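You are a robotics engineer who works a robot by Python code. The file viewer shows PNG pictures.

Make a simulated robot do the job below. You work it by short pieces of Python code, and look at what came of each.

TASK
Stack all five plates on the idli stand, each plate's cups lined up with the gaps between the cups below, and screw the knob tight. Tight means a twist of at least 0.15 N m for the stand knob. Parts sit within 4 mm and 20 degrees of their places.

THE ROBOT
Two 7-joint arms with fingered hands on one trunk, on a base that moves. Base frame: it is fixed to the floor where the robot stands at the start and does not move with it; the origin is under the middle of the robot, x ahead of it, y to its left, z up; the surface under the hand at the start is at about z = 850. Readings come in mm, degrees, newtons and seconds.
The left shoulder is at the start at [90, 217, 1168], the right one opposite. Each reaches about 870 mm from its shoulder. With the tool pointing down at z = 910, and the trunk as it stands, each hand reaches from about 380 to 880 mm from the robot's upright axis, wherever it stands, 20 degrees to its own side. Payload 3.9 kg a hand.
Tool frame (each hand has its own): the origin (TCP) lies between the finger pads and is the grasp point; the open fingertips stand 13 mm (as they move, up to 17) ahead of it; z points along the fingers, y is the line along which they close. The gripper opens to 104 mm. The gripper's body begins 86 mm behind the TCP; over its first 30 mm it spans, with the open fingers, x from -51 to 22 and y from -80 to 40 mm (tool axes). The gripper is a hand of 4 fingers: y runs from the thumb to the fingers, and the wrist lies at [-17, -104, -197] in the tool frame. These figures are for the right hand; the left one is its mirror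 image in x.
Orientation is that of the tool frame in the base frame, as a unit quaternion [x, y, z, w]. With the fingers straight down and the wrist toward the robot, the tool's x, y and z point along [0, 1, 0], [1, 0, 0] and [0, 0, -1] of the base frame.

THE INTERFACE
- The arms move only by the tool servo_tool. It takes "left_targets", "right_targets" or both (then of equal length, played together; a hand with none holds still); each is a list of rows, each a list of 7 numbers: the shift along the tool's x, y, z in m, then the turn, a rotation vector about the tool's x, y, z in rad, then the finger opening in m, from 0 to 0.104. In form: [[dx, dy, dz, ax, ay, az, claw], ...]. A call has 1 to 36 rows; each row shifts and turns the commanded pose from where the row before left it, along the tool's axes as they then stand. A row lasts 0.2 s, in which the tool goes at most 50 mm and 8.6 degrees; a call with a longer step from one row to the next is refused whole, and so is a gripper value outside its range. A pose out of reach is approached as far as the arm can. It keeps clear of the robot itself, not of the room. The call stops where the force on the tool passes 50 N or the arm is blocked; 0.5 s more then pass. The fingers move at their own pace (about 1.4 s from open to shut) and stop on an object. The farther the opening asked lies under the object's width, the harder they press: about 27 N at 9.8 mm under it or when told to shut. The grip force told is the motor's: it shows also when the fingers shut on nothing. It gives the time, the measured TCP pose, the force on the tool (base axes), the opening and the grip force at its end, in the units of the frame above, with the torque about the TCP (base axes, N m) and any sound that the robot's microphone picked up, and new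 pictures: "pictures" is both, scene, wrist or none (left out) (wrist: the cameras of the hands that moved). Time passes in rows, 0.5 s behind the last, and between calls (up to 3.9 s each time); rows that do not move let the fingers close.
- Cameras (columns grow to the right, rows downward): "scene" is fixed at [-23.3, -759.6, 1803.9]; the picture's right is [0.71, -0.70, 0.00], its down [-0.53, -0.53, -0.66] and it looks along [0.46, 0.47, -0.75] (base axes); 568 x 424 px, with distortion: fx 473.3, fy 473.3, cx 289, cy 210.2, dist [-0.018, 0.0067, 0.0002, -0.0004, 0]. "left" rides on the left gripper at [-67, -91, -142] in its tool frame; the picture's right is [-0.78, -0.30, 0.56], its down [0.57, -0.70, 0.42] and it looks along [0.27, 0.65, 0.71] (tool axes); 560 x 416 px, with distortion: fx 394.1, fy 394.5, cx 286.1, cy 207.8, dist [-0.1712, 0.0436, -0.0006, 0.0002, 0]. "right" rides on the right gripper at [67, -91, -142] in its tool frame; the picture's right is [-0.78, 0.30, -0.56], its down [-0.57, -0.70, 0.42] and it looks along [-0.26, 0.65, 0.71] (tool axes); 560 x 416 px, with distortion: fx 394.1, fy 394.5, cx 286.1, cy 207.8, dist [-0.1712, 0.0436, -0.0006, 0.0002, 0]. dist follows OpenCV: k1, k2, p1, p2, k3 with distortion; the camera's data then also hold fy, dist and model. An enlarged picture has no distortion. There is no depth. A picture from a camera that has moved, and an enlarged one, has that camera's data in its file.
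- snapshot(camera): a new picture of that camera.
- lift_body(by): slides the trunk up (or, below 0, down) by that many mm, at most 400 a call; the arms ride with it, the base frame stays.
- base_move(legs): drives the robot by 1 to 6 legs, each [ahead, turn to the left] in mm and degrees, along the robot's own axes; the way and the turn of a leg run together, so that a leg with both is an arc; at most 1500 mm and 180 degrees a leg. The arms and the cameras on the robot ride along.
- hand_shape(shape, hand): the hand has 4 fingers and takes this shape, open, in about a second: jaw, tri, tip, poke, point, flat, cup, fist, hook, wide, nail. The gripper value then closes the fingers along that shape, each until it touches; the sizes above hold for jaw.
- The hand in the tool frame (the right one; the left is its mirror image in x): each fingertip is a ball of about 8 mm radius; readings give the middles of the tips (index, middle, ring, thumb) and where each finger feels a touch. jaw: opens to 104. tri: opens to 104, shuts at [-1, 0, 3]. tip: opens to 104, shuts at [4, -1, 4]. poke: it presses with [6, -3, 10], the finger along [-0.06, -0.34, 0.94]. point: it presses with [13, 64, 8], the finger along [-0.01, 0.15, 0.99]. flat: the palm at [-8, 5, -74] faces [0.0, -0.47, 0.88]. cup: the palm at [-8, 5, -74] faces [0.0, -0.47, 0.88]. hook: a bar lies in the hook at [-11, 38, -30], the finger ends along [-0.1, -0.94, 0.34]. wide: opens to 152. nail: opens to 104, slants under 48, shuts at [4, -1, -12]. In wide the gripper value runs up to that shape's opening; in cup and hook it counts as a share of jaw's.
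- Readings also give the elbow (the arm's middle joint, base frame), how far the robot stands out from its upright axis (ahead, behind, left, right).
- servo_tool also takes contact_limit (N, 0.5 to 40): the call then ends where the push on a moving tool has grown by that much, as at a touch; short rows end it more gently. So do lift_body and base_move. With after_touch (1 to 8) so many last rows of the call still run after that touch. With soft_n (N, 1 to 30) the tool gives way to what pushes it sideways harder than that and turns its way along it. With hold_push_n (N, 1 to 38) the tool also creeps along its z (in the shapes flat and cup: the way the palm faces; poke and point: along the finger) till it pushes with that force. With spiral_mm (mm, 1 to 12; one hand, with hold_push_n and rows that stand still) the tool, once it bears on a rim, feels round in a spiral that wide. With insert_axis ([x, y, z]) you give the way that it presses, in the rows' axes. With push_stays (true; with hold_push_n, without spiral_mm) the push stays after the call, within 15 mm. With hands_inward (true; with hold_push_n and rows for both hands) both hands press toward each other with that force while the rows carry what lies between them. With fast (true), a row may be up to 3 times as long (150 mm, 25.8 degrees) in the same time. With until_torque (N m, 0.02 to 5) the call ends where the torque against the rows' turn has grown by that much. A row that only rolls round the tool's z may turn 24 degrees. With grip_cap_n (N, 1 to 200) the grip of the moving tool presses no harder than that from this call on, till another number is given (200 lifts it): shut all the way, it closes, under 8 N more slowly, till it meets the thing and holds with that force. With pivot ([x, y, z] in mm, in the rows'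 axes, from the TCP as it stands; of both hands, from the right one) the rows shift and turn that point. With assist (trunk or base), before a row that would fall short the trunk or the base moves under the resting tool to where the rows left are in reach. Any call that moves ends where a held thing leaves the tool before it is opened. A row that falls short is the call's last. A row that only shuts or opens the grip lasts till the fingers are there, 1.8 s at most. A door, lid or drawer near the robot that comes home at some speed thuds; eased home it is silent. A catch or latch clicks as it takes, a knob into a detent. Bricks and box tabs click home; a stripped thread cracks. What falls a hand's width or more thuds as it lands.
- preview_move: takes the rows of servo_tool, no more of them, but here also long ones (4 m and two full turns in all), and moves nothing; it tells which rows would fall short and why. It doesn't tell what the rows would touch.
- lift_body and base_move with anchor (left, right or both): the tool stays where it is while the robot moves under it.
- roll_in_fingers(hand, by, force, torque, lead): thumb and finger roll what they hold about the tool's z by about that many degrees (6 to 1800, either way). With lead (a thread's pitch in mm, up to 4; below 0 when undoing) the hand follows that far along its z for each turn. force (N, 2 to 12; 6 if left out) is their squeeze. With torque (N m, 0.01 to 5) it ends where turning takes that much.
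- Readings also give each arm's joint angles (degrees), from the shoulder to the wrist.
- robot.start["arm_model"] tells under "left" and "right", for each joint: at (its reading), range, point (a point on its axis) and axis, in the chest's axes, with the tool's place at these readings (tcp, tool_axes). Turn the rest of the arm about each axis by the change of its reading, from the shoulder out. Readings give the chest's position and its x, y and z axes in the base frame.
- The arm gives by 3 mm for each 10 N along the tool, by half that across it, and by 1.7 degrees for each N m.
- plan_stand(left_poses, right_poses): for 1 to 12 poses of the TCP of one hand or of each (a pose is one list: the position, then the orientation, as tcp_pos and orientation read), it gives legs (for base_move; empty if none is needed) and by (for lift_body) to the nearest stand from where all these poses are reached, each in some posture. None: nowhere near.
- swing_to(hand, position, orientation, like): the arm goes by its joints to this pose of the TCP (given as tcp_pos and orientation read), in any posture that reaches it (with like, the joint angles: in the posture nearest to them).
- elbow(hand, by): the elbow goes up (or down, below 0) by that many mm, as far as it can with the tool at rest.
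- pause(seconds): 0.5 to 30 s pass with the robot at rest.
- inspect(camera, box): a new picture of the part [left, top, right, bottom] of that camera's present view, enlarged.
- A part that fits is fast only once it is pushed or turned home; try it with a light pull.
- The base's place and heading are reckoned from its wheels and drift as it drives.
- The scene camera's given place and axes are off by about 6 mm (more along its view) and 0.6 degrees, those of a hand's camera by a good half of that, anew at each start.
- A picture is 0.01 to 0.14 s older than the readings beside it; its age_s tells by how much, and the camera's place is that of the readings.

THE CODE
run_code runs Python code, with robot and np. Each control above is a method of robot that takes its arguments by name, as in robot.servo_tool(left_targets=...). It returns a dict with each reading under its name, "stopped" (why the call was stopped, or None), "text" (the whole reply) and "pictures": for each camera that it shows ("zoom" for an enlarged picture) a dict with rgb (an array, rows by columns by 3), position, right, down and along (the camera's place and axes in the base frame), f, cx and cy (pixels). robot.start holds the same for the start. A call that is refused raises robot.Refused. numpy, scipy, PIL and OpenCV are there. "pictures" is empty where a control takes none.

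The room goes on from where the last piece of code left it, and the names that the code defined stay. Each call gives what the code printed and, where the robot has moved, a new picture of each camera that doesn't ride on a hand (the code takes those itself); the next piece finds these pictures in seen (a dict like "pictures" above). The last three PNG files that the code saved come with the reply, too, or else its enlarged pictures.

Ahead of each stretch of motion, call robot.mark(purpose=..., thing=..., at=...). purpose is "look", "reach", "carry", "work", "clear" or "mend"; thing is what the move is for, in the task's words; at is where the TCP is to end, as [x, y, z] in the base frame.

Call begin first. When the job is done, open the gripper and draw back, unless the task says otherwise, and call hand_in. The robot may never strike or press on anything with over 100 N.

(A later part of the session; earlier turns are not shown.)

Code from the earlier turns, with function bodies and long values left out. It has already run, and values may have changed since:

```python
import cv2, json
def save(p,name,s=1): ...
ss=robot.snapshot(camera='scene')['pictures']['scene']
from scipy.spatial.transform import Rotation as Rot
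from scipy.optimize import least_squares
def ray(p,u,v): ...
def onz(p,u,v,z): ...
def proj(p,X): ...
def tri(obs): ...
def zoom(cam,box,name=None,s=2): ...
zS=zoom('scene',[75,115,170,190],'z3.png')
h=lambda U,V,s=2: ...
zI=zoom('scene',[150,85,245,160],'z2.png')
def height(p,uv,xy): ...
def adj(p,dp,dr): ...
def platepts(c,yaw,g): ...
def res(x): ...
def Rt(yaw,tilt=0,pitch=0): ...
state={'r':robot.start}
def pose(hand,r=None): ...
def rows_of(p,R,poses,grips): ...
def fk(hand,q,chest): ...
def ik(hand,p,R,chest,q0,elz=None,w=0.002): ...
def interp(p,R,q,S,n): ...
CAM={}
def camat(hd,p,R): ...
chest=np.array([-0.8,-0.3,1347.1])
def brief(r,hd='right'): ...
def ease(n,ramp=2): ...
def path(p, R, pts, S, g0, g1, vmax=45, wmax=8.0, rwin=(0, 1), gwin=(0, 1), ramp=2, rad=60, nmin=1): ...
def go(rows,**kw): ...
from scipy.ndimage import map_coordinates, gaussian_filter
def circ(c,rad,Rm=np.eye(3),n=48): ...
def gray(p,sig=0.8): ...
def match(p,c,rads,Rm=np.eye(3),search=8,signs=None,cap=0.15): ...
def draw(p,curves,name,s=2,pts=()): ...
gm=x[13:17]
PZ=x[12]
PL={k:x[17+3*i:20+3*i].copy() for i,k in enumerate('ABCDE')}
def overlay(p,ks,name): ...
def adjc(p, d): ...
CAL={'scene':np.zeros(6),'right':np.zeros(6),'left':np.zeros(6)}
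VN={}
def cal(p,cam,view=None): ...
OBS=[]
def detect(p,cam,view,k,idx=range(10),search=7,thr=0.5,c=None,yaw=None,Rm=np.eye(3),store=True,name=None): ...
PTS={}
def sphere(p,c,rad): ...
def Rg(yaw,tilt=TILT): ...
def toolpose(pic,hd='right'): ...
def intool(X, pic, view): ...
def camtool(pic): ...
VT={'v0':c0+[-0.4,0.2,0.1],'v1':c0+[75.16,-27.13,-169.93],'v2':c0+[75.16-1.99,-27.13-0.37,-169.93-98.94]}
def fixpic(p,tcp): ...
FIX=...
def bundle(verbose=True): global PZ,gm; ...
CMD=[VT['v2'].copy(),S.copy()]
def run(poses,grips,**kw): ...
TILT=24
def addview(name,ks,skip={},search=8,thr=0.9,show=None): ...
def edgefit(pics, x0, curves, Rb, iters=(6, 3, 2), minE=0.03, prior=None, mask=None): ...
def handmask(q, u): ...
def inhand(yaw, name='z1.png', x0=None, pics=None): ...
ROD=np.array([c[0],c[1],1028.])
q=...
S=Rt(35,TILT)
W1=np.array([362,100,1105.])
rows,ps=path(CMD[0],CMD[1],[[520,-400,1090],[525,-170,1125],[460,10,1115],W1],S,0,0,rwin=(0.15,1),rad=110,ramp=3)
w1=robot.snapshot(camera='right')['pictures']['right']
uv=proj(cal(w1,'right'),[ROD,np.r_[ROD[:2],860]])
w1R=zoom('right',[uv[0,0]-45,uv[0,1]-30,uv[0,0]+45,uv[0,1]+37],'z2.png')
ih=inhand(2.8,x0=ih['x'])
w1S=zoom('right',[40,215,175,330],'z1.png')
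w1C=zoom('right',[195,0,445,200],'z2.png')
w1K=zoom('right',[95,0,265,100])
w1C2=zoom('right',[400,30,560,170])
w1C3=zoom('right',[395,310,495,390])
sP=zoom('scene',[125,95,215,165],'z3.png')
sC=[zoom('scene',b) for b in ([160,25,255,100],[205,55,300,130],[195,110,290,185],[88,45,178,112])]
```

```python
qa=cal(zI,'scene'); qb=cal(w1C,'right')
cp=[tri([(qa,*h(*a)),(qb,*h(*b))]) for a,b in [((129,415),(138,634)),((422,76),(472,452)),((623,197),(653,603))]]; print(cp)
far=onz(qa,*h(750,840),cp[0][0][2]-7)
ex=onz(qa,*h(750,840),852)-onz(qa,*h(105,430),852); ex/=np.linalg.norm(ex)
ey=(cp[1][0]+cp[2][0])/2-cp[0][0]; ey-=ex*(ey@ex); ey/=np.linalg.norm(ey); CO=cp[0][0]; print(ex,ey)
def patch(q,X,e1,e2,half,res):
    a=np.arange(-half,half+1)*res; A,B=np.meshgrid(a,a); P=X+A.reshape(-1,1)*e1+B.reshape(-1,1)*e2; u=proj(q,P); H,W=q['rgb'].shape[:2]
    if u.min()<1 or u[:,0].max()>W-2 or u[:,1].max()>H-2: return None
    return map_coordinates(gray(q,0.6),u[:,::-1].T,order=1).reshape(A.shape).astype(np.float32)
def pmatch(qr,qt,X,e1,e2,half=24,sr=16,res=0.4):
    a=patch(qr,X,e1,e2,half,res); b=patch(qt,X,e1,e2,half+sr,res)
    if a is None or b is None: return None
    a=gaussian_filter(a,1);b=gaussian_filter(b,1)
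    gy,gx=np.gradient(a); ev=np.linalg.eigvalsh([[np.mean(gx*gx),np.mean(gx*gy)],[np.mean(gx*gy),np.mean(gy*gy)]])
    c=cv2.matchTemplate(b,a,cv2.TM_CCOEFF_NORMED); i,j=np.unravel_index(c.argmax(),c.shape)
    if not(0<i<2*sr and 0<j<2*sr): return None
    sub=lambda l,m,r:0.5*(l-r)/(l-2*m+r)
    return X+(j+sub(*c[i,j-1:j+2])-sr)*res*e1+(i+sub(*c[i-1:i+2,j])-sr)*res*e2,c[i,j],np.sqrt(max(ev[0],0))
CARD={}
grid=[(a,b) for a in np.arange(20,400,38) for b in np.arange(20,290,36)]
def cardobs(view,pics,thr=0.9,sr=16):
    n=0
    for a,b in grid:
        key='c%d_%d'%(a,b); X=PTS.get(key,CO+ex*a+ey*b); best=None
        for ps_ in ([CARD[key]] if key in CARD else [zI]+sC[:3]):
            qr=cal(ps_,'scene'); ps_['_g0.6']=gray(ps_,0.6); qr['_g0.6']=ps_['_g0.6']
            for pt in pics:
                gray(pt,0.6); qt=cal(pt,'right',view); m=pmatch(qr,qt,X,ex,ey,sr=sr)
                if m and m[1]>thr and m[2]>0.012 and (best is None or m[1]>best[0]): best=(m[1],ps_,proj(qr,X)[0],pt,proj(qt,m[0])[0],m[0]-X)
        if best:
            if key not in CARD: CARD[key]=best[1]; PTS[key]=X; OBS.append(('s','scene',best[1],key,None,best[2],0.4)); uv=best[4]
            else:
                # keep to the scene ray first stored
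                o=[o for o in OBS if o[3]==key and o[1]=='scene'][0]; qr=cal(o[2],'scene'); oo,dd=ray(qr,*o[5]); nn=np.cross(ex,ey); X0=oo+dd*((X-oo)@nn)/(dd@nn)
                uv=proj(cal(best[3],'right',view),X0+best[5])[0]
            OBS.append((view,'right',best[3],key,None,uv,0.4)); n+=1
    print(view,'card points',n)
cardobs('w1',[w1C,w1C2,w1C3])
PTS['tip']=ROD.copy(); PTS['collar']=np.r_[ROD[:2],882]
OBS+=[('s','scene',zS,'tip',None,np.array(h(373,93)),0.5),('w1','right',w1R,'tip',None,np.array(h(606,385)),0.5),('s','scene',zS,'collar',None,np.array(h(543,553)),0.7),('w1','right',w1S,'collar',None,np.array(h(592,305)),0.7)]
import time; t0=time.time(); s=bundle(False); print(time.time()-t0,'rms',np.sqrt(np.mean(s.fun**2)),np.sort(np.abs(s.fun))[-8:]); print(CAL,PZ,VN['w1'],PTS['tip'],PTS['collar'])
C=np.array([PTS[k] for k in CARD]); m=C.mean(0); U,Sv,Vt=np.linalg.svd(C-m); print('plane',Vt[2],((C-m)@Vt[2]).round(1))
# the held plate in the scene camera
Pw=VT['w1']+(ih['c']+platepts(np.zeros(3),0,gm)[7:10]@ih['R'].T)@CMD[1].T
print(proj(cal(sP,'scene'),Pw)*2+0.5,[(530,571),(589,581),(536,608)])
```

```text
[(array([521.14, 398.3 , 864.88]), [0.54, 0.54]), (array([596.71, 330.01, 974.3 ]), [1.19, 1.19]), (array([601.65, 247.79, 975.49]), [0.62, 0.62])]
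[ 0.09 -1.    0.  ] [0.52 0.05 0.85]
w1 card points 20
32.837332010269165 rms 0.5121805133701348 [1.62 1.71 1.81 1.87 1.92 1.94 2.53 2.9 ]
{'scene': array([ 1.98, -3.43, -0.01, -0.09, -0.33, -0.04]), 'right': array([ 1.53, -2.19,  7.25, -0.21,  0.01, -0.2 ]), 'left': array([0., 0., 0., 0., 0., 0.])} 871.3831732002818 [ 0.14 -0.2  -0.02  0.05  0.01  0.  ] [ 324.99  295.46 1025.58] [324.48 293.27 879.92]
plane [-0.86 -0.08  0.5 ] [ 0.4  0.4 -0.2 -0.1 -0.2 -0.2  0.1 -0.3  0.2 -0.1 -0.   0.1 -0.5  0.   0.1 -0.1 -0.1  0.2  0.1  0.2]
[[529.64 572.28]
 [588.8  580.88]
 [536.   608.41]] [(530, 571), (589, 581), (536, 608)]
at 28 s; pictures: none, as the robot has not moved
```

```python
VERT=[('tip','collar')]
def bundle(verbose=False,show=()):
    global gm,PZ
    views=sorted({o[0] for o in OBS if o[1]!='scene'}); pk=sorted({o[3] for o in OBS if o[3] in PL}); fp=sorted({o[3] for o in OBS if o[3] in PTS})
    ip,iv,ifp=17,17+3*len(pk),17+3*len(pk)+6*len(views)
    pos=np.array([o[2]['position'] for o in OBS]); M=np.array([np.array([o[2]['right'],o[2]['down'],o[2]['along']]) for o in OBS]); f=np.array([o[2]['f'] for o in OBS]); cc=np.array([[o[2]['cx'],o[2]['cy']] for o in OBS])
    uv=np.array([o[5] for o in OBS]); sg=np.array([o[6] for o in OBS]); vi=np.array([views.index(o[0])+1 if o[1]!='scene' else 0 for o in OBS])
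    pi=np.array([pk.index(o[3])*10+o[4] if o[3] in PL else 10*len(pk)+fp.index(o[3]) for o in OBS])
    ci=[fp.index(k) for k in fp if k in CARD]
    def fixres(x):
        r=[]
        for kind,p,X,u,s_ in FIX:
            q=dict(p)
            if kind=='tool': q['position']=CAM['right']['t']; q['right'],q['down'],q['along']=CAM['right']['R'].T
            r.append((proj(adjc(q,x[0:6] if kind=='scene' else x[6:12]),X)[0]-u)/s_)
        return np.ravel(r)
    cache={}
    def res(x):
        pl=x[ip:iv].reshape(-1,3); vn=x[iv:ifp].reshape(-1,6); pts=x[ifp:].reshape(-1,3)
        B=platepts(np.zeros(3),0,x[13:17]); a=np.radians(pl[:,2])[:,None]; c,s=np.cos(a),np.sin(a)
        P=np.stack([pl[:,:1]+c*B[:,0]-s*B[:,1],pl[:,1:2]+s*B[:,0]+c*B[:,1],x[12]+B[:,2]+0*c],-1).reshape(-1,3); P=np.vstack([P,pts])[pi]
        D=np.vstack([x[:6],x[6:12]+vn]); Rd=Rot.from_rotvec(np.radians(D[:,3:])).as_matrix()
        Y=np.einsum('nij,nj->ni',M,P-pos)-D[vi,:3]; Y=np.einsum('nji,nj->ni',Rd[vi],Y)
        r=((Y[:,:2]/Y[:,2:]*f[:,None]+cc-uv)/sg[:,None]).ravel()
        key=x[:12].tobytes()
        if key not in cache: cache[key]=fixres(x)
        ex_=[(pts[fp.index(a)]-pts[fp.index(b)])[:2]/0.2 for a,b in VERT if a in fp and b in fp]
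        if len(ci)>4:
            C=pts[ci]-pts[ci].mean(0); n=np.linalg.eigh(C.T@C)[1][:,0]; n*=np.sign(n[2]); ex_.append(C@n/0.1)
        return np.concatenate([r,cache[key],x[0:3]/4,x[3:6]/0.4,x[6:9]/3,x[9:12]/0.25,(vn/[.7,.7,.7,.1,.1,.1]).ravel()]+ex_)
    x0=np.concatenate([CAL['scene'],CAL['right'],[PZ],gm]+[PL[k] for k in pk]+[VN.get(v,np.zeros(6)) for v in views]+[PTS[k] for k in fp])
    s=least_squares(res,x0,loss='soft_l1',f_scale=2,x_scale='jac',max_nfev=25); x=s.x; cov=np.linalg.inv(s.jac.T@s.jac); sd=np.sqrt(np.diag(cov))
    CAL['scene'],CAL['right'],PZ,gm=x[0:6],x[6:12],x[12],x[13:17]
    PL.update({k:x[ip+3*n:ip+3*n+3] for n,k in enumerate(pk)}); VN.update({v:x[iv+6*n:iv+6*n+6] for n,v in enumerate(views)}); PTS.update({k:x[ifp+3*n:ifp+3*n+3] for n,k in enumerate(fp)})
    print('rms %.2f'%np.sqrt(np.mean(s.fun**2)),'worst',np.sort(np.abs(s.fun))[-3:],'right',CAL['right'],'PZ %.1f'%PZ)
    for k in show:
        if k in fp: n=ifp+3*fp.index(k); print(' ',k,PTS[k],sd[n:n+3])
        if k in pk: n=ip+3*pk.index(k); print(' ',k,PL[k],sd[n:n+3])
        if k in views: n=iv+6*views.index(k); print(' ',k,VN[k],sd[n:n+3])
    return s
t0=time.time(); s=bundle(show=['tip','collar','w1']); print(time.time()-t0)
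def level(ih,yaw,keep=0.0):
    # tool orientation at that yaw which stands the held plate level (keep: share of the lean left in)
    S=Rt(yaw,TILT); n=S@ih['R'][:,2]; v=np.cross(n,[0,0,1]); return Rot.from_rotvec(v/np.linalg.norm(v)*np.arcsin(np.linalg.norm(v))*(1-keep)).as_matrix()@S
S=level(ih,35); 
for off in [(15,-120,1062),(0,-105,1062),(30,-105,1062),(45,-100,1062)]:
    pc=np.r_[PTS['tip'][:2]+off[:2],off[2]]; t=pc-S@ih['c']; cm=camat('right',t,S); o=[]
    for X in (PTS['tip'],PTS['collar']):
        k=(pc[2]-cm['position'][2])/(X[2]-cm['position'][2]); Y=cm['position']+k*(X-cm['position']); o.append((proj(cm,X)[0].round(0),round(np.linalg.norm(Y-pc))))
    print(off,t,cm['position'],o)
```

```text
rms 0.50 worst [1.91 2.49 2.5 ] right [ 1.43 -2.17  7.49 -0.2   0.03 -0.17] PZ 871.1
  tip [ 325.02  293.96 1027.  ] [1.14 1.6  1.7 ]
  collar [324.99 293.93 879.3 ] [1.16 1.59 2.03]
  w1 [ 0.06 -0.02  0.01  0.1   0.03 -0.01] [0.64 0.6  0.68]
1.6119256019592285
(15, -120, 1062) [ 340.79  173.64 1080.69] [ 245.64  127.66 1228.22] [(array([136., 192.]), 96), (array([134., 298.]), 65)]
(0, -105, 1062) [ 325.79  188.64 1080.69] [ 230.64  142.66 1228.22] [(array([167., 201.]), 80), (array([155., 305.]), 56)]
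(30, -105, 1062) [ 355.79  188.64 1080.69] [ 260.64  142.66 1228.22] [(array([124., 215.]), 89), (array([126., 318.]), 69)]
(45, -100, 1062) [ 370.79  193.64 1080.69] [ 275.64  147.66 1228.22] [(array([104., 229.]), 92), (array([112., 330.]), 75)]
at 28 s; pictures: none, as the robot has not moved
```

```python
S=level(ih,35); t=np.r_[PTS['tip'][:2]+[20,-113],1062]-S@ih['c']
rows,ps=path(CMD[0],CMD[1],[t],S,0,0,vmax=30,ramp=2); r=run(ps,[0]*len(ps))
def standview(name,tip=True):
    w=robot.snapshot(camera='right')['pictures']['right']; VT[name]=(toolpose(w)[0]+pose('right')[0]+CMD[0])/3; fixpic(w,VT[name])
    zs=[fixpic(zoom('right',b),VT[name]) for b in ([190,0,390,150],[350,0,560,155],[190,90,330,200],[400,300,560,416])]
    zr=None
    if tip:
        uv=proj(cal(w,'right'),PTS['tip'])[0]; zr=fixpic(zoom('right',[uv[0]-45,uv[1]-30,uv[0]+45,uv[1]+37]),VT[name])
    return w,zs,zr
w2,w2C,w2R=standview('w2'); save(w2,'r.png',2)
ih=inhand(0.8,x0=ih['x'])
cardobs('w2',w2C); s=bundle(show=['tip','w2'])
q=cal(w2R,'right','w2'); uv,sc,d,U=match(q,PTS['tip'],[3.0],search=25,signs=[0]); print(uv,sc,d); draw(w2R,[U,proj(q,circ(PTS['tip'],3))],'z2.png')
```

```text
t 29.1 stop None tcp [ 345.9  181.3 1083.5] G [ 346.48  182.29 1079.4 ] F [0.3, 0.2, -1.2] M [-0.02, -0.01, 0.02] w 10.5 gf 10.5 elbow [207.3, -248.2, 1087.7] q [24.2, 11.9, -65.5, 125.6, 9.0, -79.3, 53.7] chest z 1347.7
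   tips [[8.3, 10.9, 4.1], [-10.9, 9.9, 2.9], [-30.0, -4.4, -63.7], [0.2, -14.6, 2.3]] {'right_touch': [[4.7, 7.0, 3.0], [-7.3, 7.4, 8.0], None, [-0.7, -9.3, 3.7]], "right joints allow a turn about the tool's z of": [40.0, -240.0]}
   cmd [ 345.79  180.64 1080.69] read-cmd [0.11 0.66 2.81]
in hand: centre [ -1.71   2.16 -18.89] bore mouth [ -1.87   2.36 -20.87] lean(deg; ahead,left) [ 4.61 -5.77] yaw 2.6 n 3 540 med 0.30
w2 card points 9
rms 0.50 worst [1.88 2.54 2.54] right [ 1.45 -2.21  7.62 -0.19  0.03 -0.18] PZ 871.2
  tip [ 325.27  293.63 1026.61] [1.02 1.46 1.61]
  w2 [-0.04 -0.47 -0.35  0.09 -0.01  0.  ] [0.6  0.64 0.55]
[301.76 200.16] 0.9674710995692978 [2.65 1.78]
at 29 s; pictures: scene, r.png, z1.png, z2.png
```

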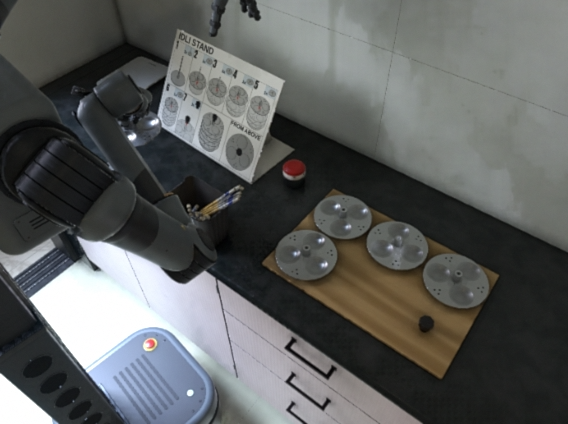

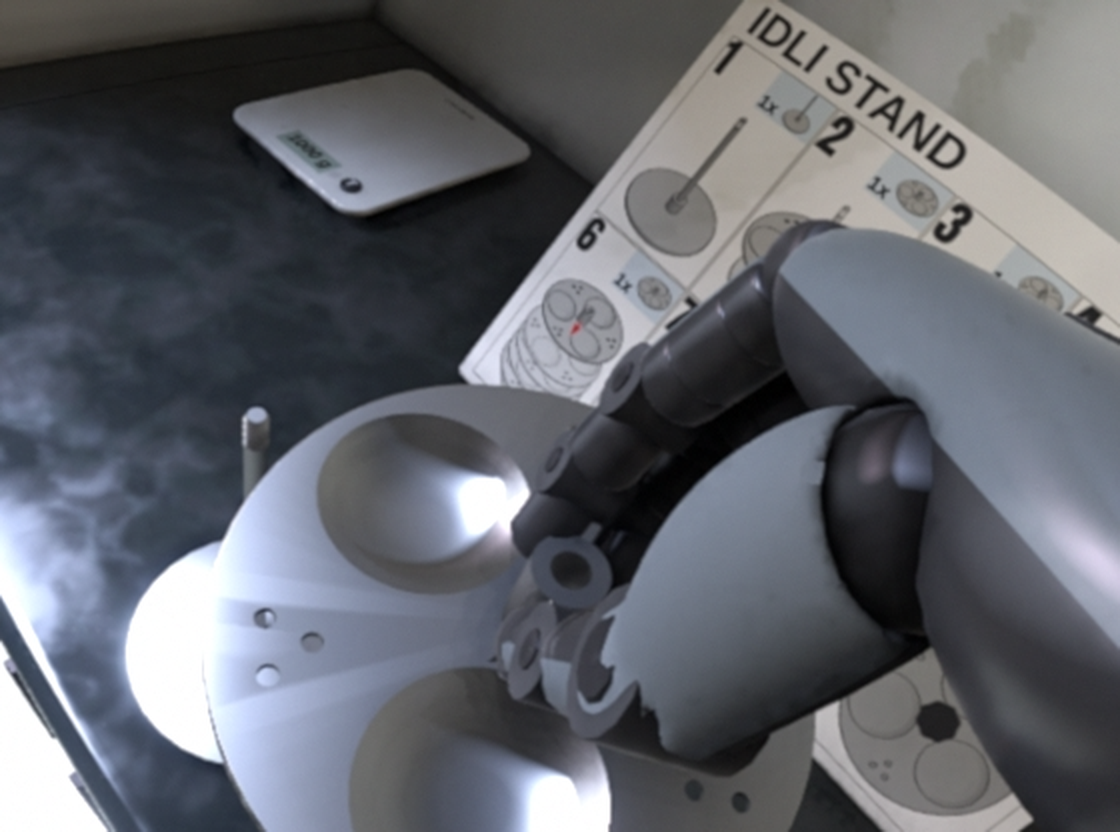

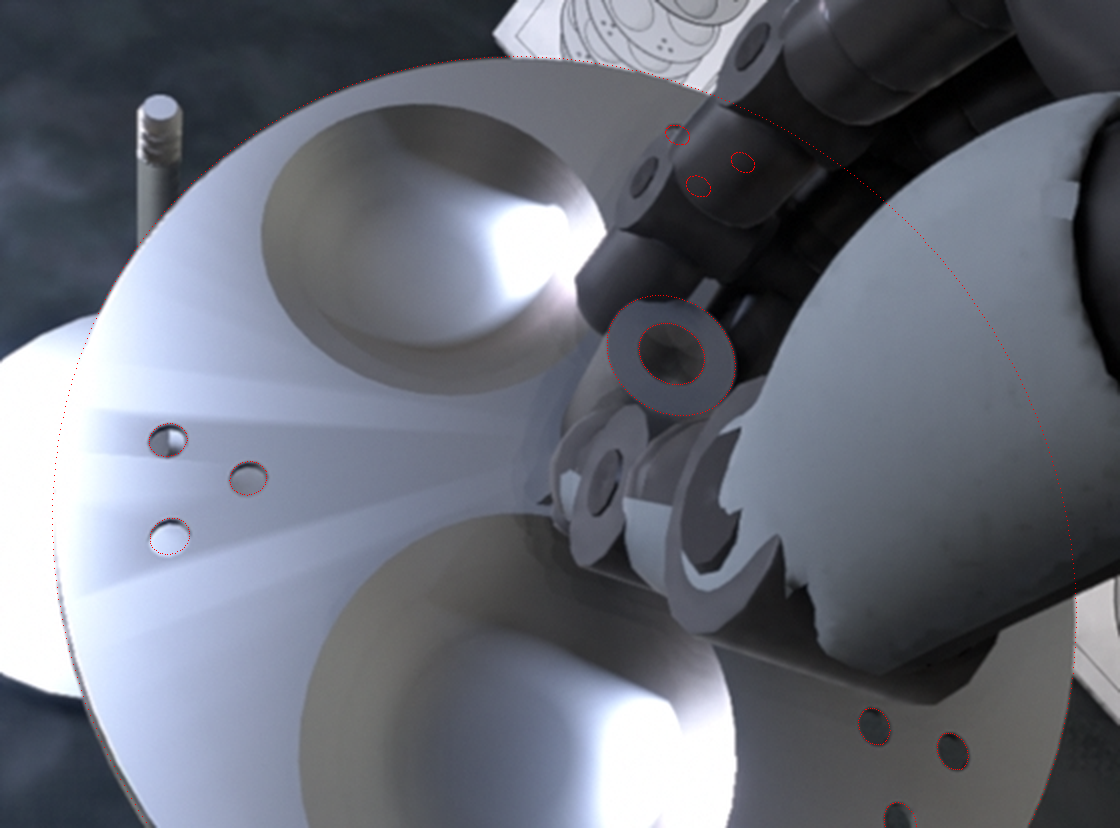

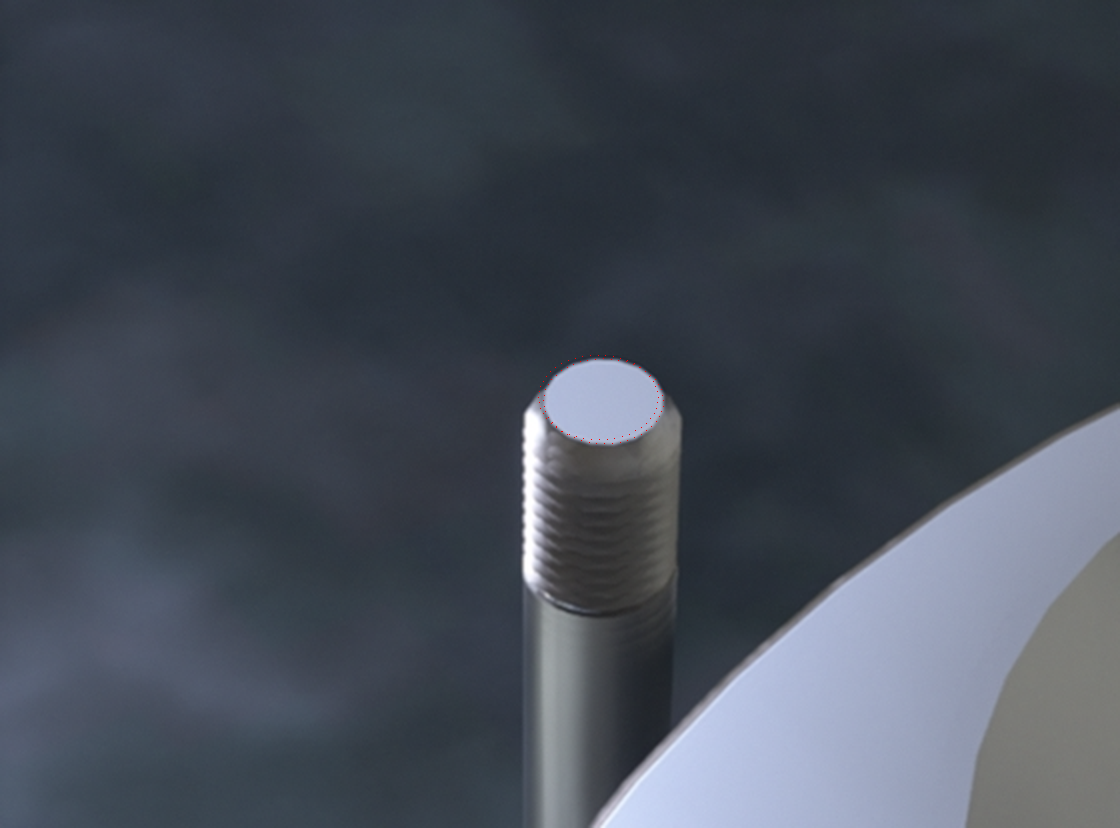

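```python
OBS.append(('w2','right',w2R,'tip',None,uv,0.5)); s=bundle(show=['tip','collar','w2'])
def truepose(pic,view):
    a=cal(pic,'right',view); b=camtool(pic); Ma=np.array([a['right'],a['down'],a['along']]).T; Mb=np.array([b['right'],b['down'],b['along']]).T
    R=Ma@Mb.T; return a['position']-R@b['position'],R
def aim(pic,view,ih,z,keep=0.0,yaw=None):
    p,R=truepose(pic,view); mt=ih['c']-2*ih['R'][:,2]; mouth=p+R@mt; n=R@ih['R'][:,2]; ax=R@ih['R'][:,0]; yw=np.degrees(np.arctan2(ax[1],ax[0]))
    v=np.cross(n,[0,0,1]); Q=Rot.from_rotvec(v*(1-keep)).as_matrix()
    if yaw is not None: Q=Rot.from_euler('z',(yaw-yw+60)%120-60,degrees=True).as_matrix()@Q
    S=Q@CMD[1]; tgt=np.r_[PTS['tip'][:2],z]
    print('mouth',mouth,'off',mouth-PTS['tip'],'lean',np.degrees(n[:2]),'plate yaw %.1f'%yw)
    return CMD[0]+tgt-mouth+(CMD[1]-S)@mt,S
t,S=aim(w2,'w2',ih,PTS['tip'][2]+10); print(t)
rows,ps=path(CMD[0],CMD[1],[t+[4,-22,12],t],S,0,0,vmax=30,ramp=3,rad=20); print([a.round(0) for a,b in ps])
```

```text
rms 0.50 worst [1.88 2.53 2.54] right [ 1.43 -2.23  7.58 -0.2   0.03 -0.18] PZ 871.3
  tip [ 325.25  293.09 1027.  ] [1.02 1.27 1.52]
  collar [325.23 293.07 879.44] [1.04 1.28 1.77]
  w2 [-0.15 -0.57 -0.4   0.07  0.    0.01] [0.58 0.54 0.56]
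mouth [ 345.37  182.19 1061.92] off [  20.11 -110.91   34.93] lean [ 0.24 -0.67] plate yaw 37.5
[ 325.59  291.79 1055.76]
[array([ 344.,  190., 1079.]), array([ 341.,  209., 1077.]), array([ 335.,  237., 1072.]), array([ 330.,  266., 1067.]), array([ 327.,  283., 1060.]), array([ 326.,  292., 1056.])]
at 29 s; pictures: none, as the robot has not moved
```

```python
r=run(ps,[0]*len(ps))
w3,w3C,_=standview('w3',tip=False); save(w3,'r.png',2)
ih=inhand(2.6,x0=ih['x'],name=None)
cardobs('w3',w3C); s=bundle(show=['tip','w3'])
t,S=aim(w3,'w3',ih,PTS['tip'][2]+3)
sP=zoom('scene',[70,95,170,190],'z2.png')
```

```text
t 30.8 stop None tcp [ 326.3  291.7 1054.1] G [ 326.91  292.65 1050.  ] F [0.1, -0.4, -1.7] M [0.02, 0.01, -0.02] w 10.5 gf 10.1 elbow [244.7, -170.9, 1111.5] q [35.9, -1.6, -75.2, 104.3, 6.4, -73.3, 66.6] chest z 1347.4
   tips [[8.3, 10.9, 4.1], [-10.9, 9.9, 2.9], [-30.0, -4.4, -63.7], [0.2, -14.6, 2.3]] {'right_touch': [[4.8, 7.5, 2.5], [-6.7, 6.6, 8.3], None, [-0.1, -9.3, 2.6]], "right joints allow a turn about the tool's z of": [10.0, -150.0]}
   cmd [ 325.59  291.79 1055.76] read-cmd [ 0.71 -0.09 -1.66]
in hand: centre [ -1.78   2.28 -18.71] bore mouth [ -1.95   2.5  -20.69] lean(deg; ahead,left) [ 4.84 -6.32] yaw 3.1 n 6 566 med 0.27
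w3 card points 6
rms 0.50 worst [1.92 2.52 2.55] right [ 1.46 -2.18  7.55 -0.19  0.01 -0.21] PZ 871.3
  tip [ 324.74  292.81 1027.2 ] [0.97 1.19 1.46]
  w3 [ 0.15 -0.09  1.04  0.02 -0.04 -0.03] [0.59 0.59 0.61]
mouth [ 326.67  292.58 1033.29] off [ 1.93 -0.23  6.09] lean [ 0.48 -0.52] plate yaw 37.9
at 31 s; pictures: scene, r.png, z2.png
```

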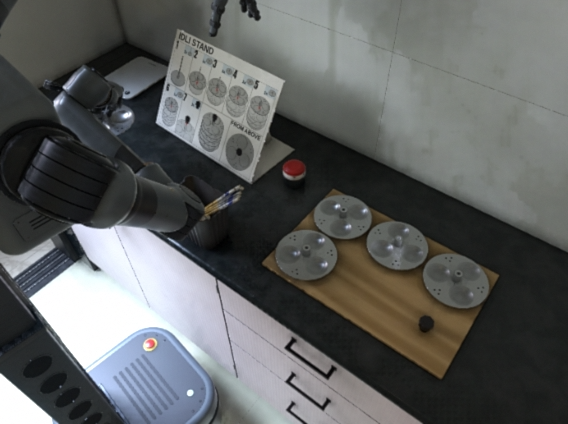

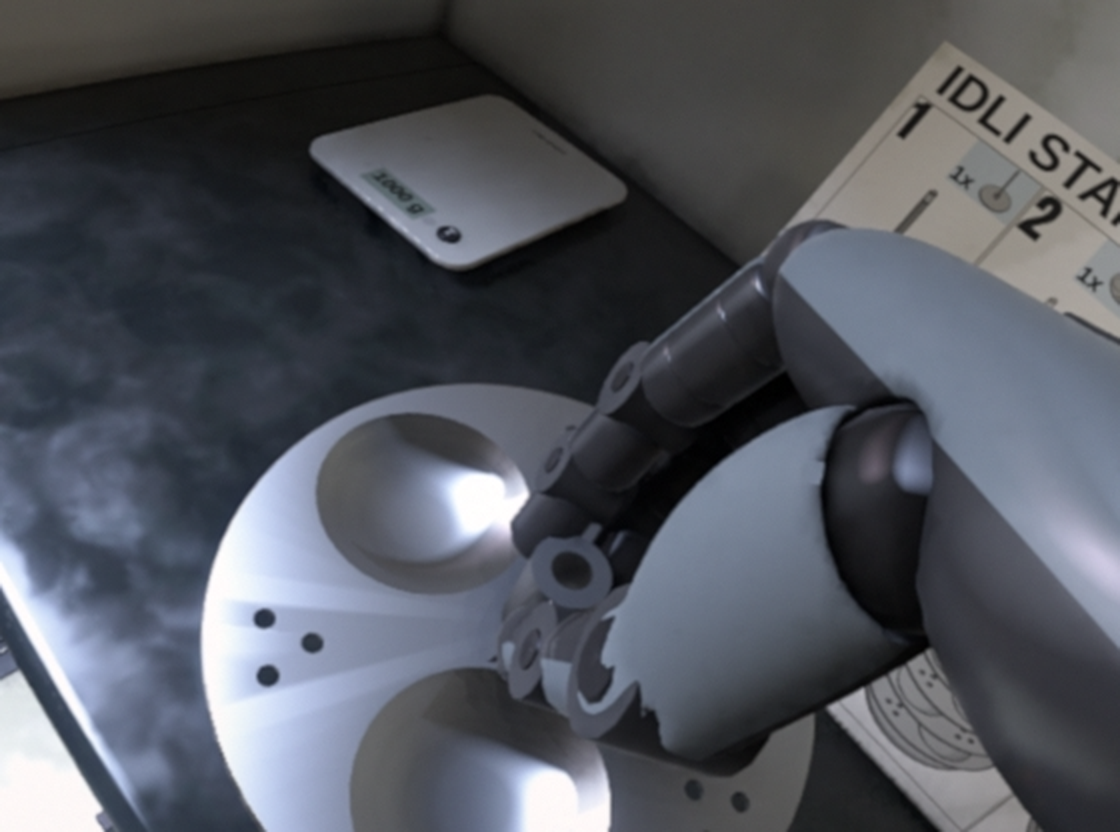

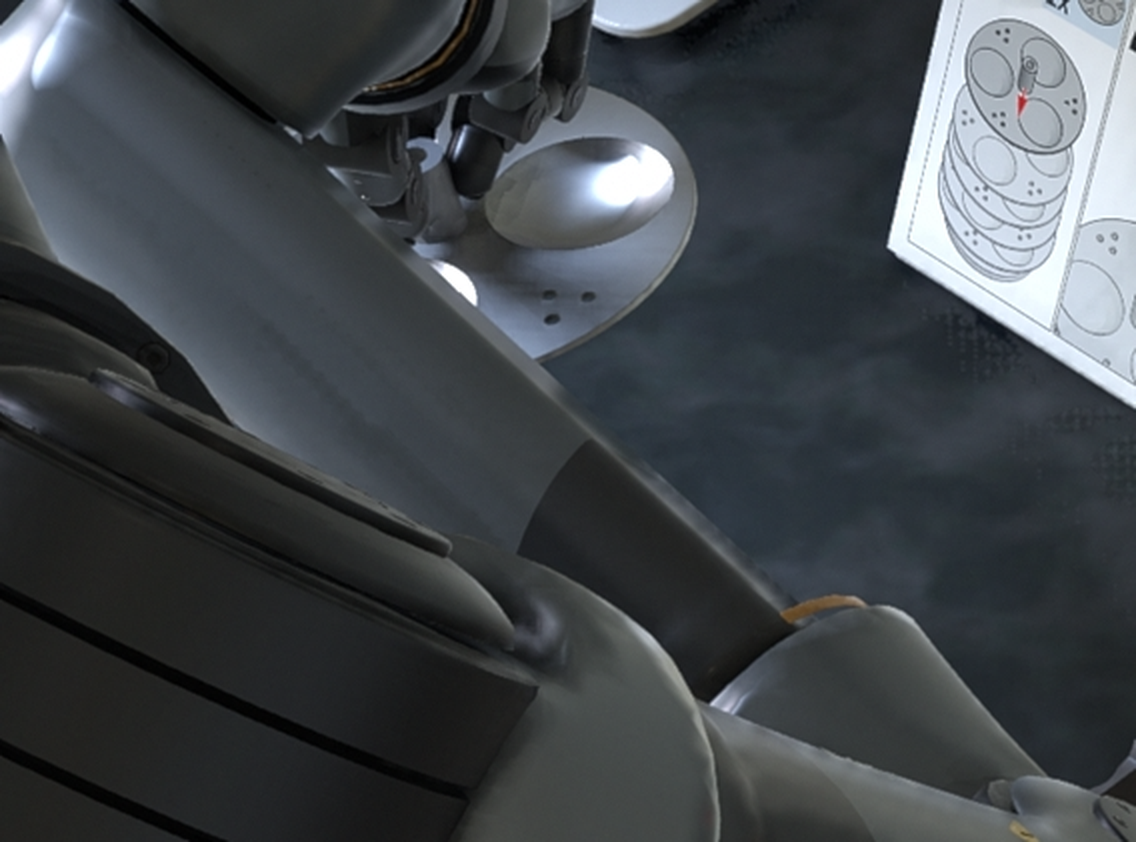

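```python
def scenecheck(pic,view,ih,name='z2.png'):
    p,R=truepose(pic,view); c=p+R@ih['c']; Rm=R@ih['R']; u=proj(cal(ss,'scene'),c)[0]
    z=zoom('scene',[u[0]-40,u[1]-35,u[0]+55,u[1]+36]); q=cal(z,'scene'); P=c+platepts(np.zeros(3),0,gm)@Rm.T; k=np.linalg.norm(c-q['position'])/q['f']; cs=[]
    for j in range(1,10):
        uv,sc,d,U=match(q,P[j],[2.3],Rm,6,[1],cap=0.08)
        if sc>0.75: print('  hole',j,'s %.2f'%sc,'seen-predicted mm (right,down)',d*k)
        cs.append(proj(q,circ(P[j],2.3,Rm)))
    draw(z,cs+[proj(q,circ(c,75,Rm,400)),proj(q,circ(P[0],9,Rm))],name)
scenecheck(w3,'w3',ih)
w3K=fixpic(zoom('right',[150,35,320,145]),VT['w3'])
q1=cal(w1K,'right','w1'); q3=cal(w3K,'right','w3'); 
X,e=tri([(cal(w1,'right','w1'),*h(320,143)),(cal(w3,'right','w3'),*h(448,234)),(cal(w2,'right','w2'),*h(350,185)),(cal(ss,'scene'),*h(254,186))]) if 'position' in w1 else None; print(X,e)
save(w1K,'z1.png',2); save(w3K,'z3.png',2)
```

```text
hole 3 s 0.87 seen-predicted mm (right,down) [-3.88  2.46]
  hole 7 s 0.82 seen-predicted mm (right,down) [0.2  0.42]
  hole 8 s 0.99 seen-predicted mm (right,down) [ 0.22 -0.02]
  hole 9 s 1.00 seen-predicted mm (right,down) [0.19 0.08]
[532.54 603.05 868.53] [0.6, 0.01, 0.34, 0.67]
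at 31 s; pictures: z2.png, z1.png, z3.png
```

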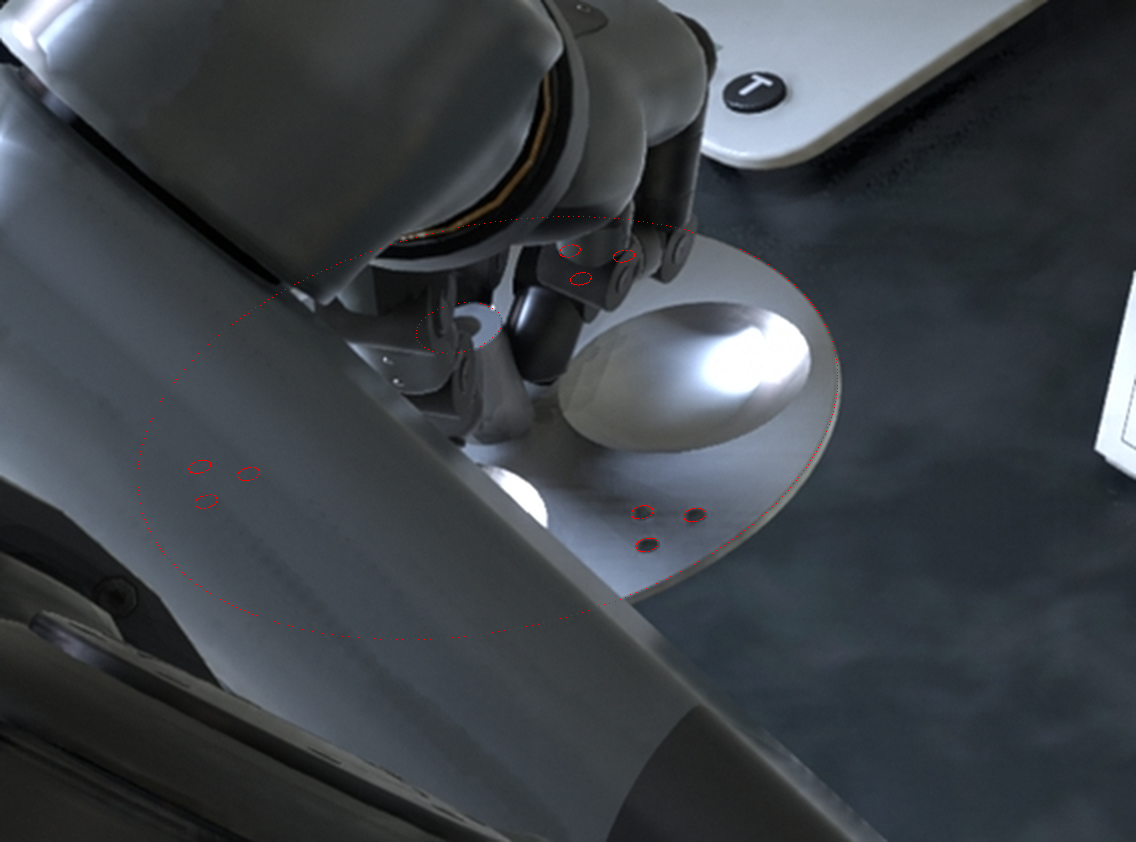

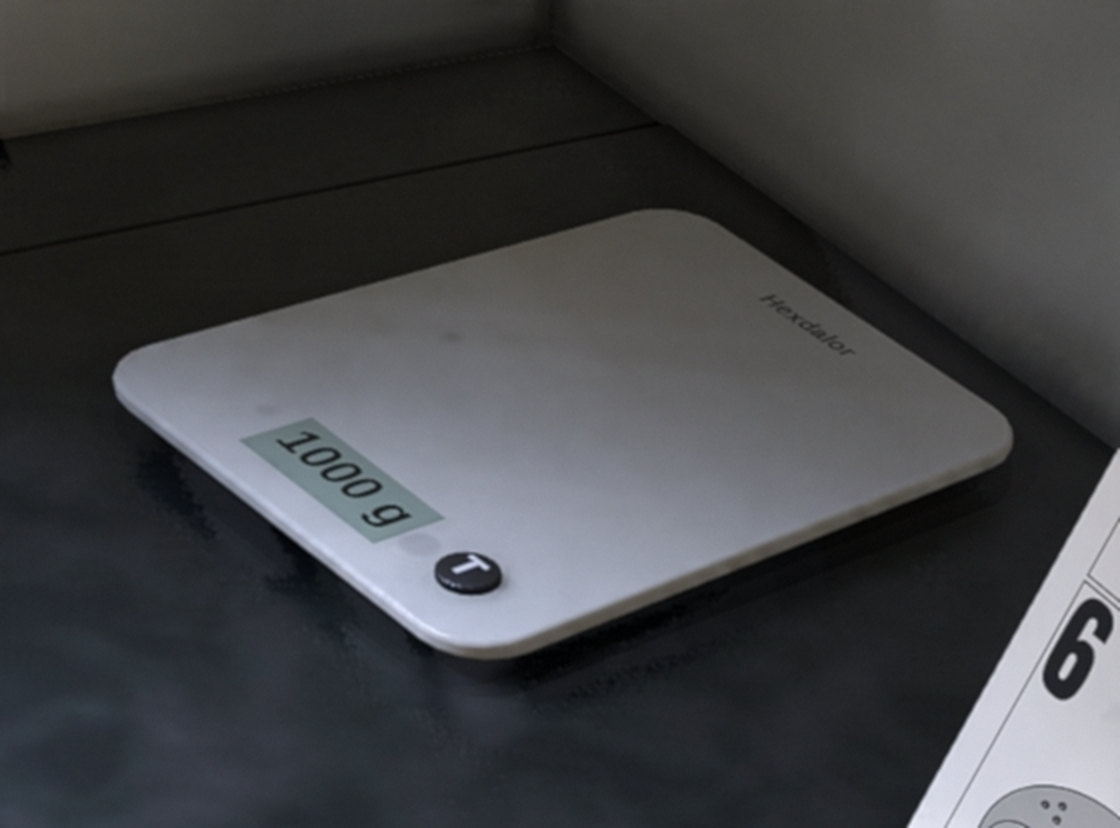

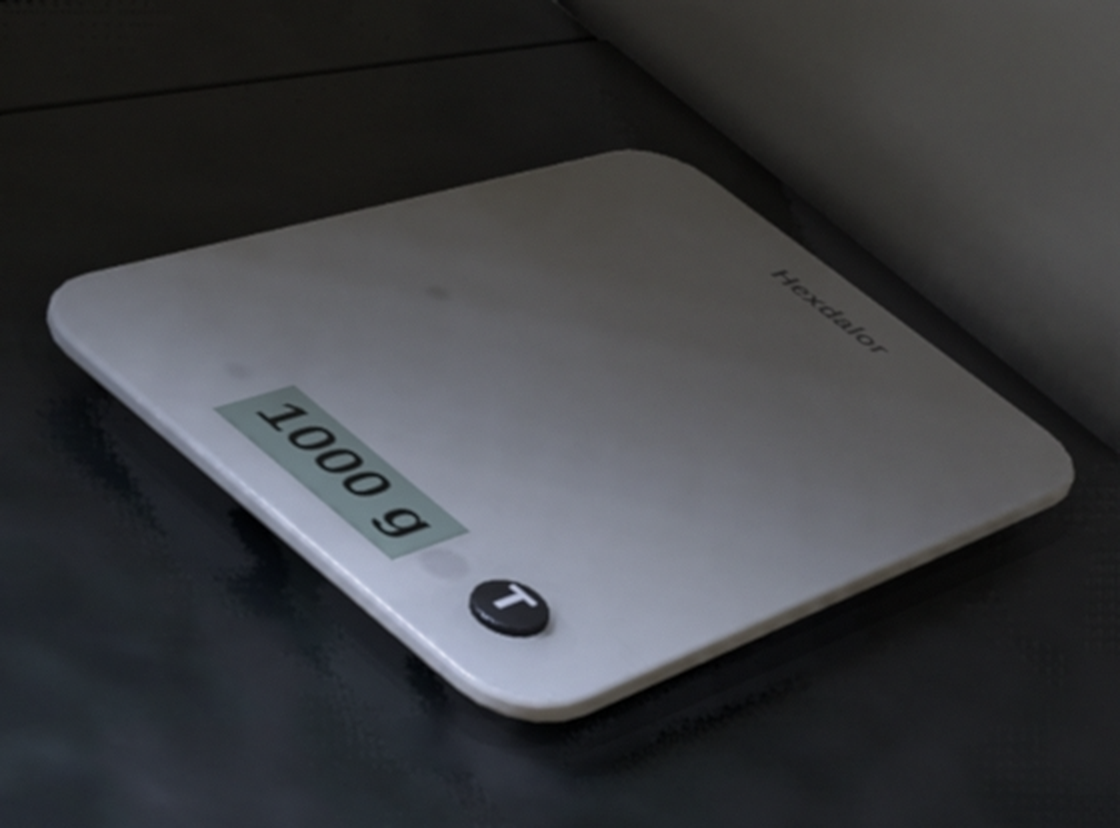

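```python
p0=CMD[0]+[-2.0,0.3,0]
ps=[(p0+[0,0,-z],CMD[1]) for z in (0.5,2,4,7,10,13,17,21,26,31,36,40)]
r=run(ps,[0]*len(ps),contact_limit=2.5)
w4=robot.snapshot(camera='right')['pictures']['right']; save(w4,'r.png',2)
ih=inhand(3,x0=ih['x'],name=None); save(ih['pics'][1],'z1.png',2)
```

```text
t 32.7 stop stopped in row 7 (right hand): the force on the tool changed by as much as was asked; the commanded pose now lies on the row's line, as far along as the tool got tcp [ 323.4  291.4 1046.2] G [ 324.01  292.35 1042.1 ] F [1.8, 0.9, -1.7] M [-0.02, -0.04, -0.02] w 10.9 gf 10.0 elbow [243.1, -171.6, 1113.4] q [35.5, -0.9, -76.6, 104.1, 5.5, -72.2, 67.8] chest z 1347.1
   tips [[8.1, 10.7, 3.0], [-11.2, 10.0, 4.3], [-30.0, -4.4, -63.7], [0.2, -14.6, 2.3]] {'right_touch': [[5.6, 7.3, 1.9], [-6.8, 7.1, 7.9], None, [-0.3, -9.5, 1.8]], "right joints allow a turn about the tool's z of": [10.0, -150.0], 'stopped in row 7 (right hand)': "the force on the tool changed by as much as was asked; the commanded pose now lies on the row's line, as far along as the tool got"}
   cmd [ 323.4  291.4 1046.2] read-cmd [0. 0. 0.]
in hand: centre [ -1.39   3.   -18.65] bore mouth [ -1.51   3.31 -20.62] lean(deg; ahead,left) [ 3.26 -8.91] yaw 2.3 n 6 563 med 0.29
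at 33 s; pictures: scene, r.png, z1.png
```

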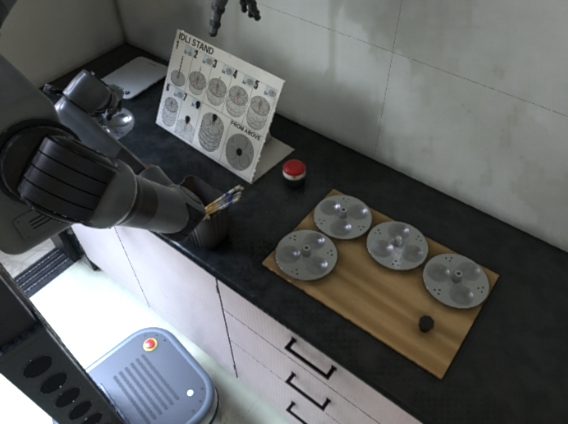

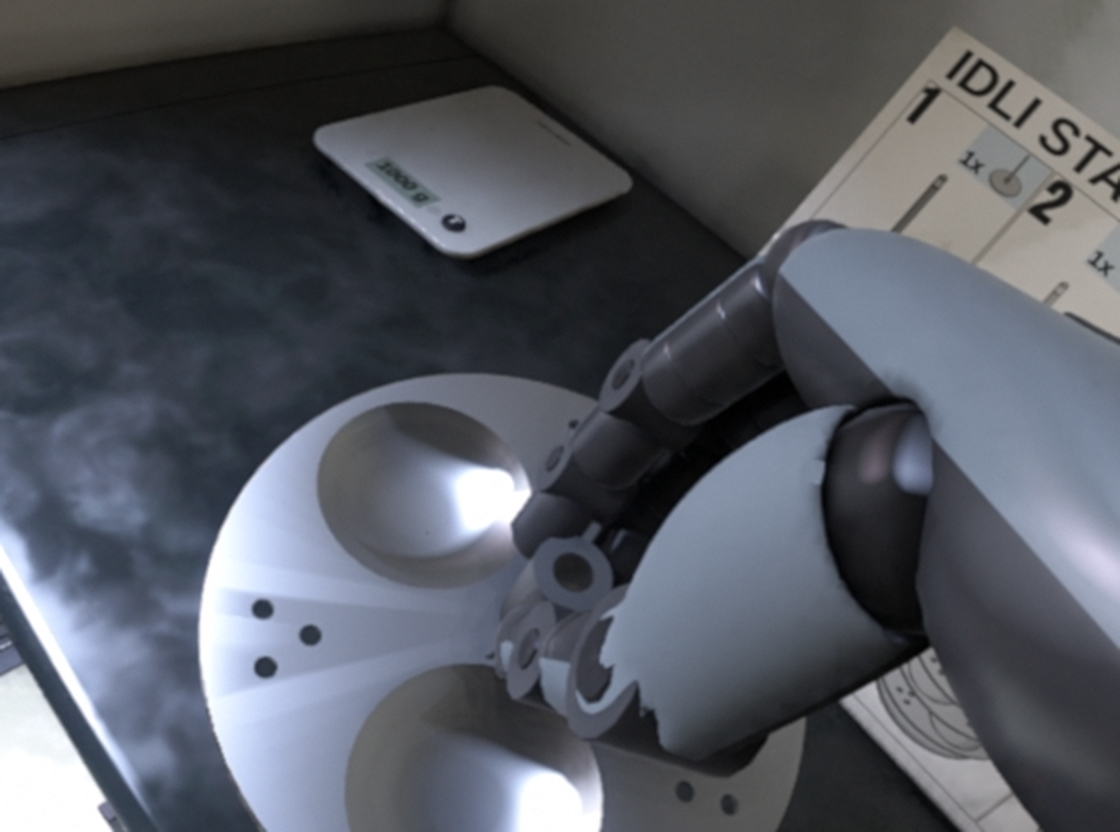

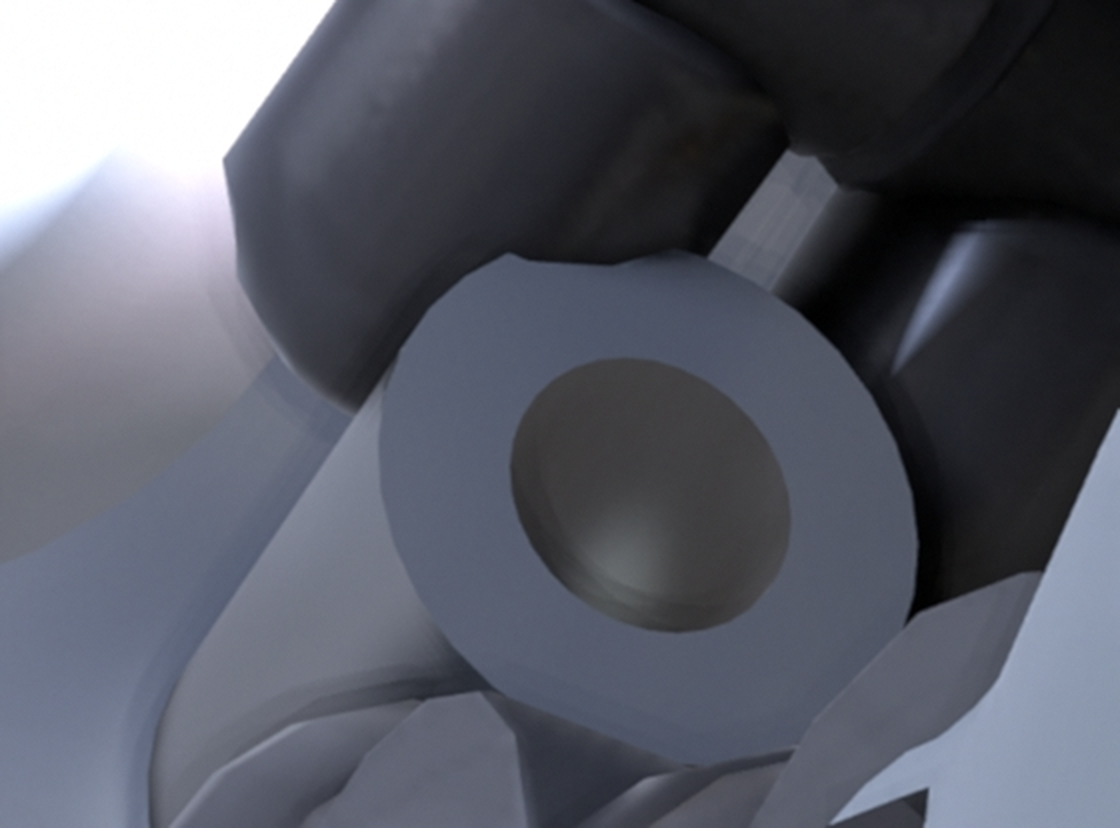

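```python
w4,w4C,_=standview('w4',tip=False)
cardobs('w4',w4C); s=bundle(show=['tip','w4'])
t,S=aim(w4,'w4',ih,PTS['tip'][2]); scenecheck(w4,'w4',ih)
print(truepose(w3,'w3')[0],truepose(w4,'w4')[0],toolpose(w4)[0])
```

```text
w4 card points 6
rms 0.54 worst [2.54 2.92 3.36] right [ 1.46 -2.17  7.61 -0.19  0.   -0.21] PZ 871.2
  tip [ 324.67  293.05 1027.13] [0.94 1.16 1.44]
  w4 [ 0.31  0.13  0.08 -0.07  0.04  0.01] [0.56 0.58 0.49]
mouth [ 323.23  292.18 1025.1 ] off [-1.43 -0.88 -2.03] lean [ 0.7  -3.51] plate yaw 37.3
  hole 1 s 0.87 seen-predicted mm (right,down) [ 6.26 -0.15]
  hole 3 s 0.87 seen-predicted mm (right,down) [-3.94  5.26]
  hole 7 s 0.95 seen-predicted mm (right,down) [-0.38  0.35]
  hole 8 s 1.00 seen-predicted mm (right,down) [-0.13  0.21]
  hole 9 s 1.00 seen-predicted mm (right,down) [-0.61  0.39]
[ 326.98  292.49 1054.23] [ 323.78  291.03 1046.01] [ 323.56  291.49 1046.12]
at 33 s; pictures: z2.png
```

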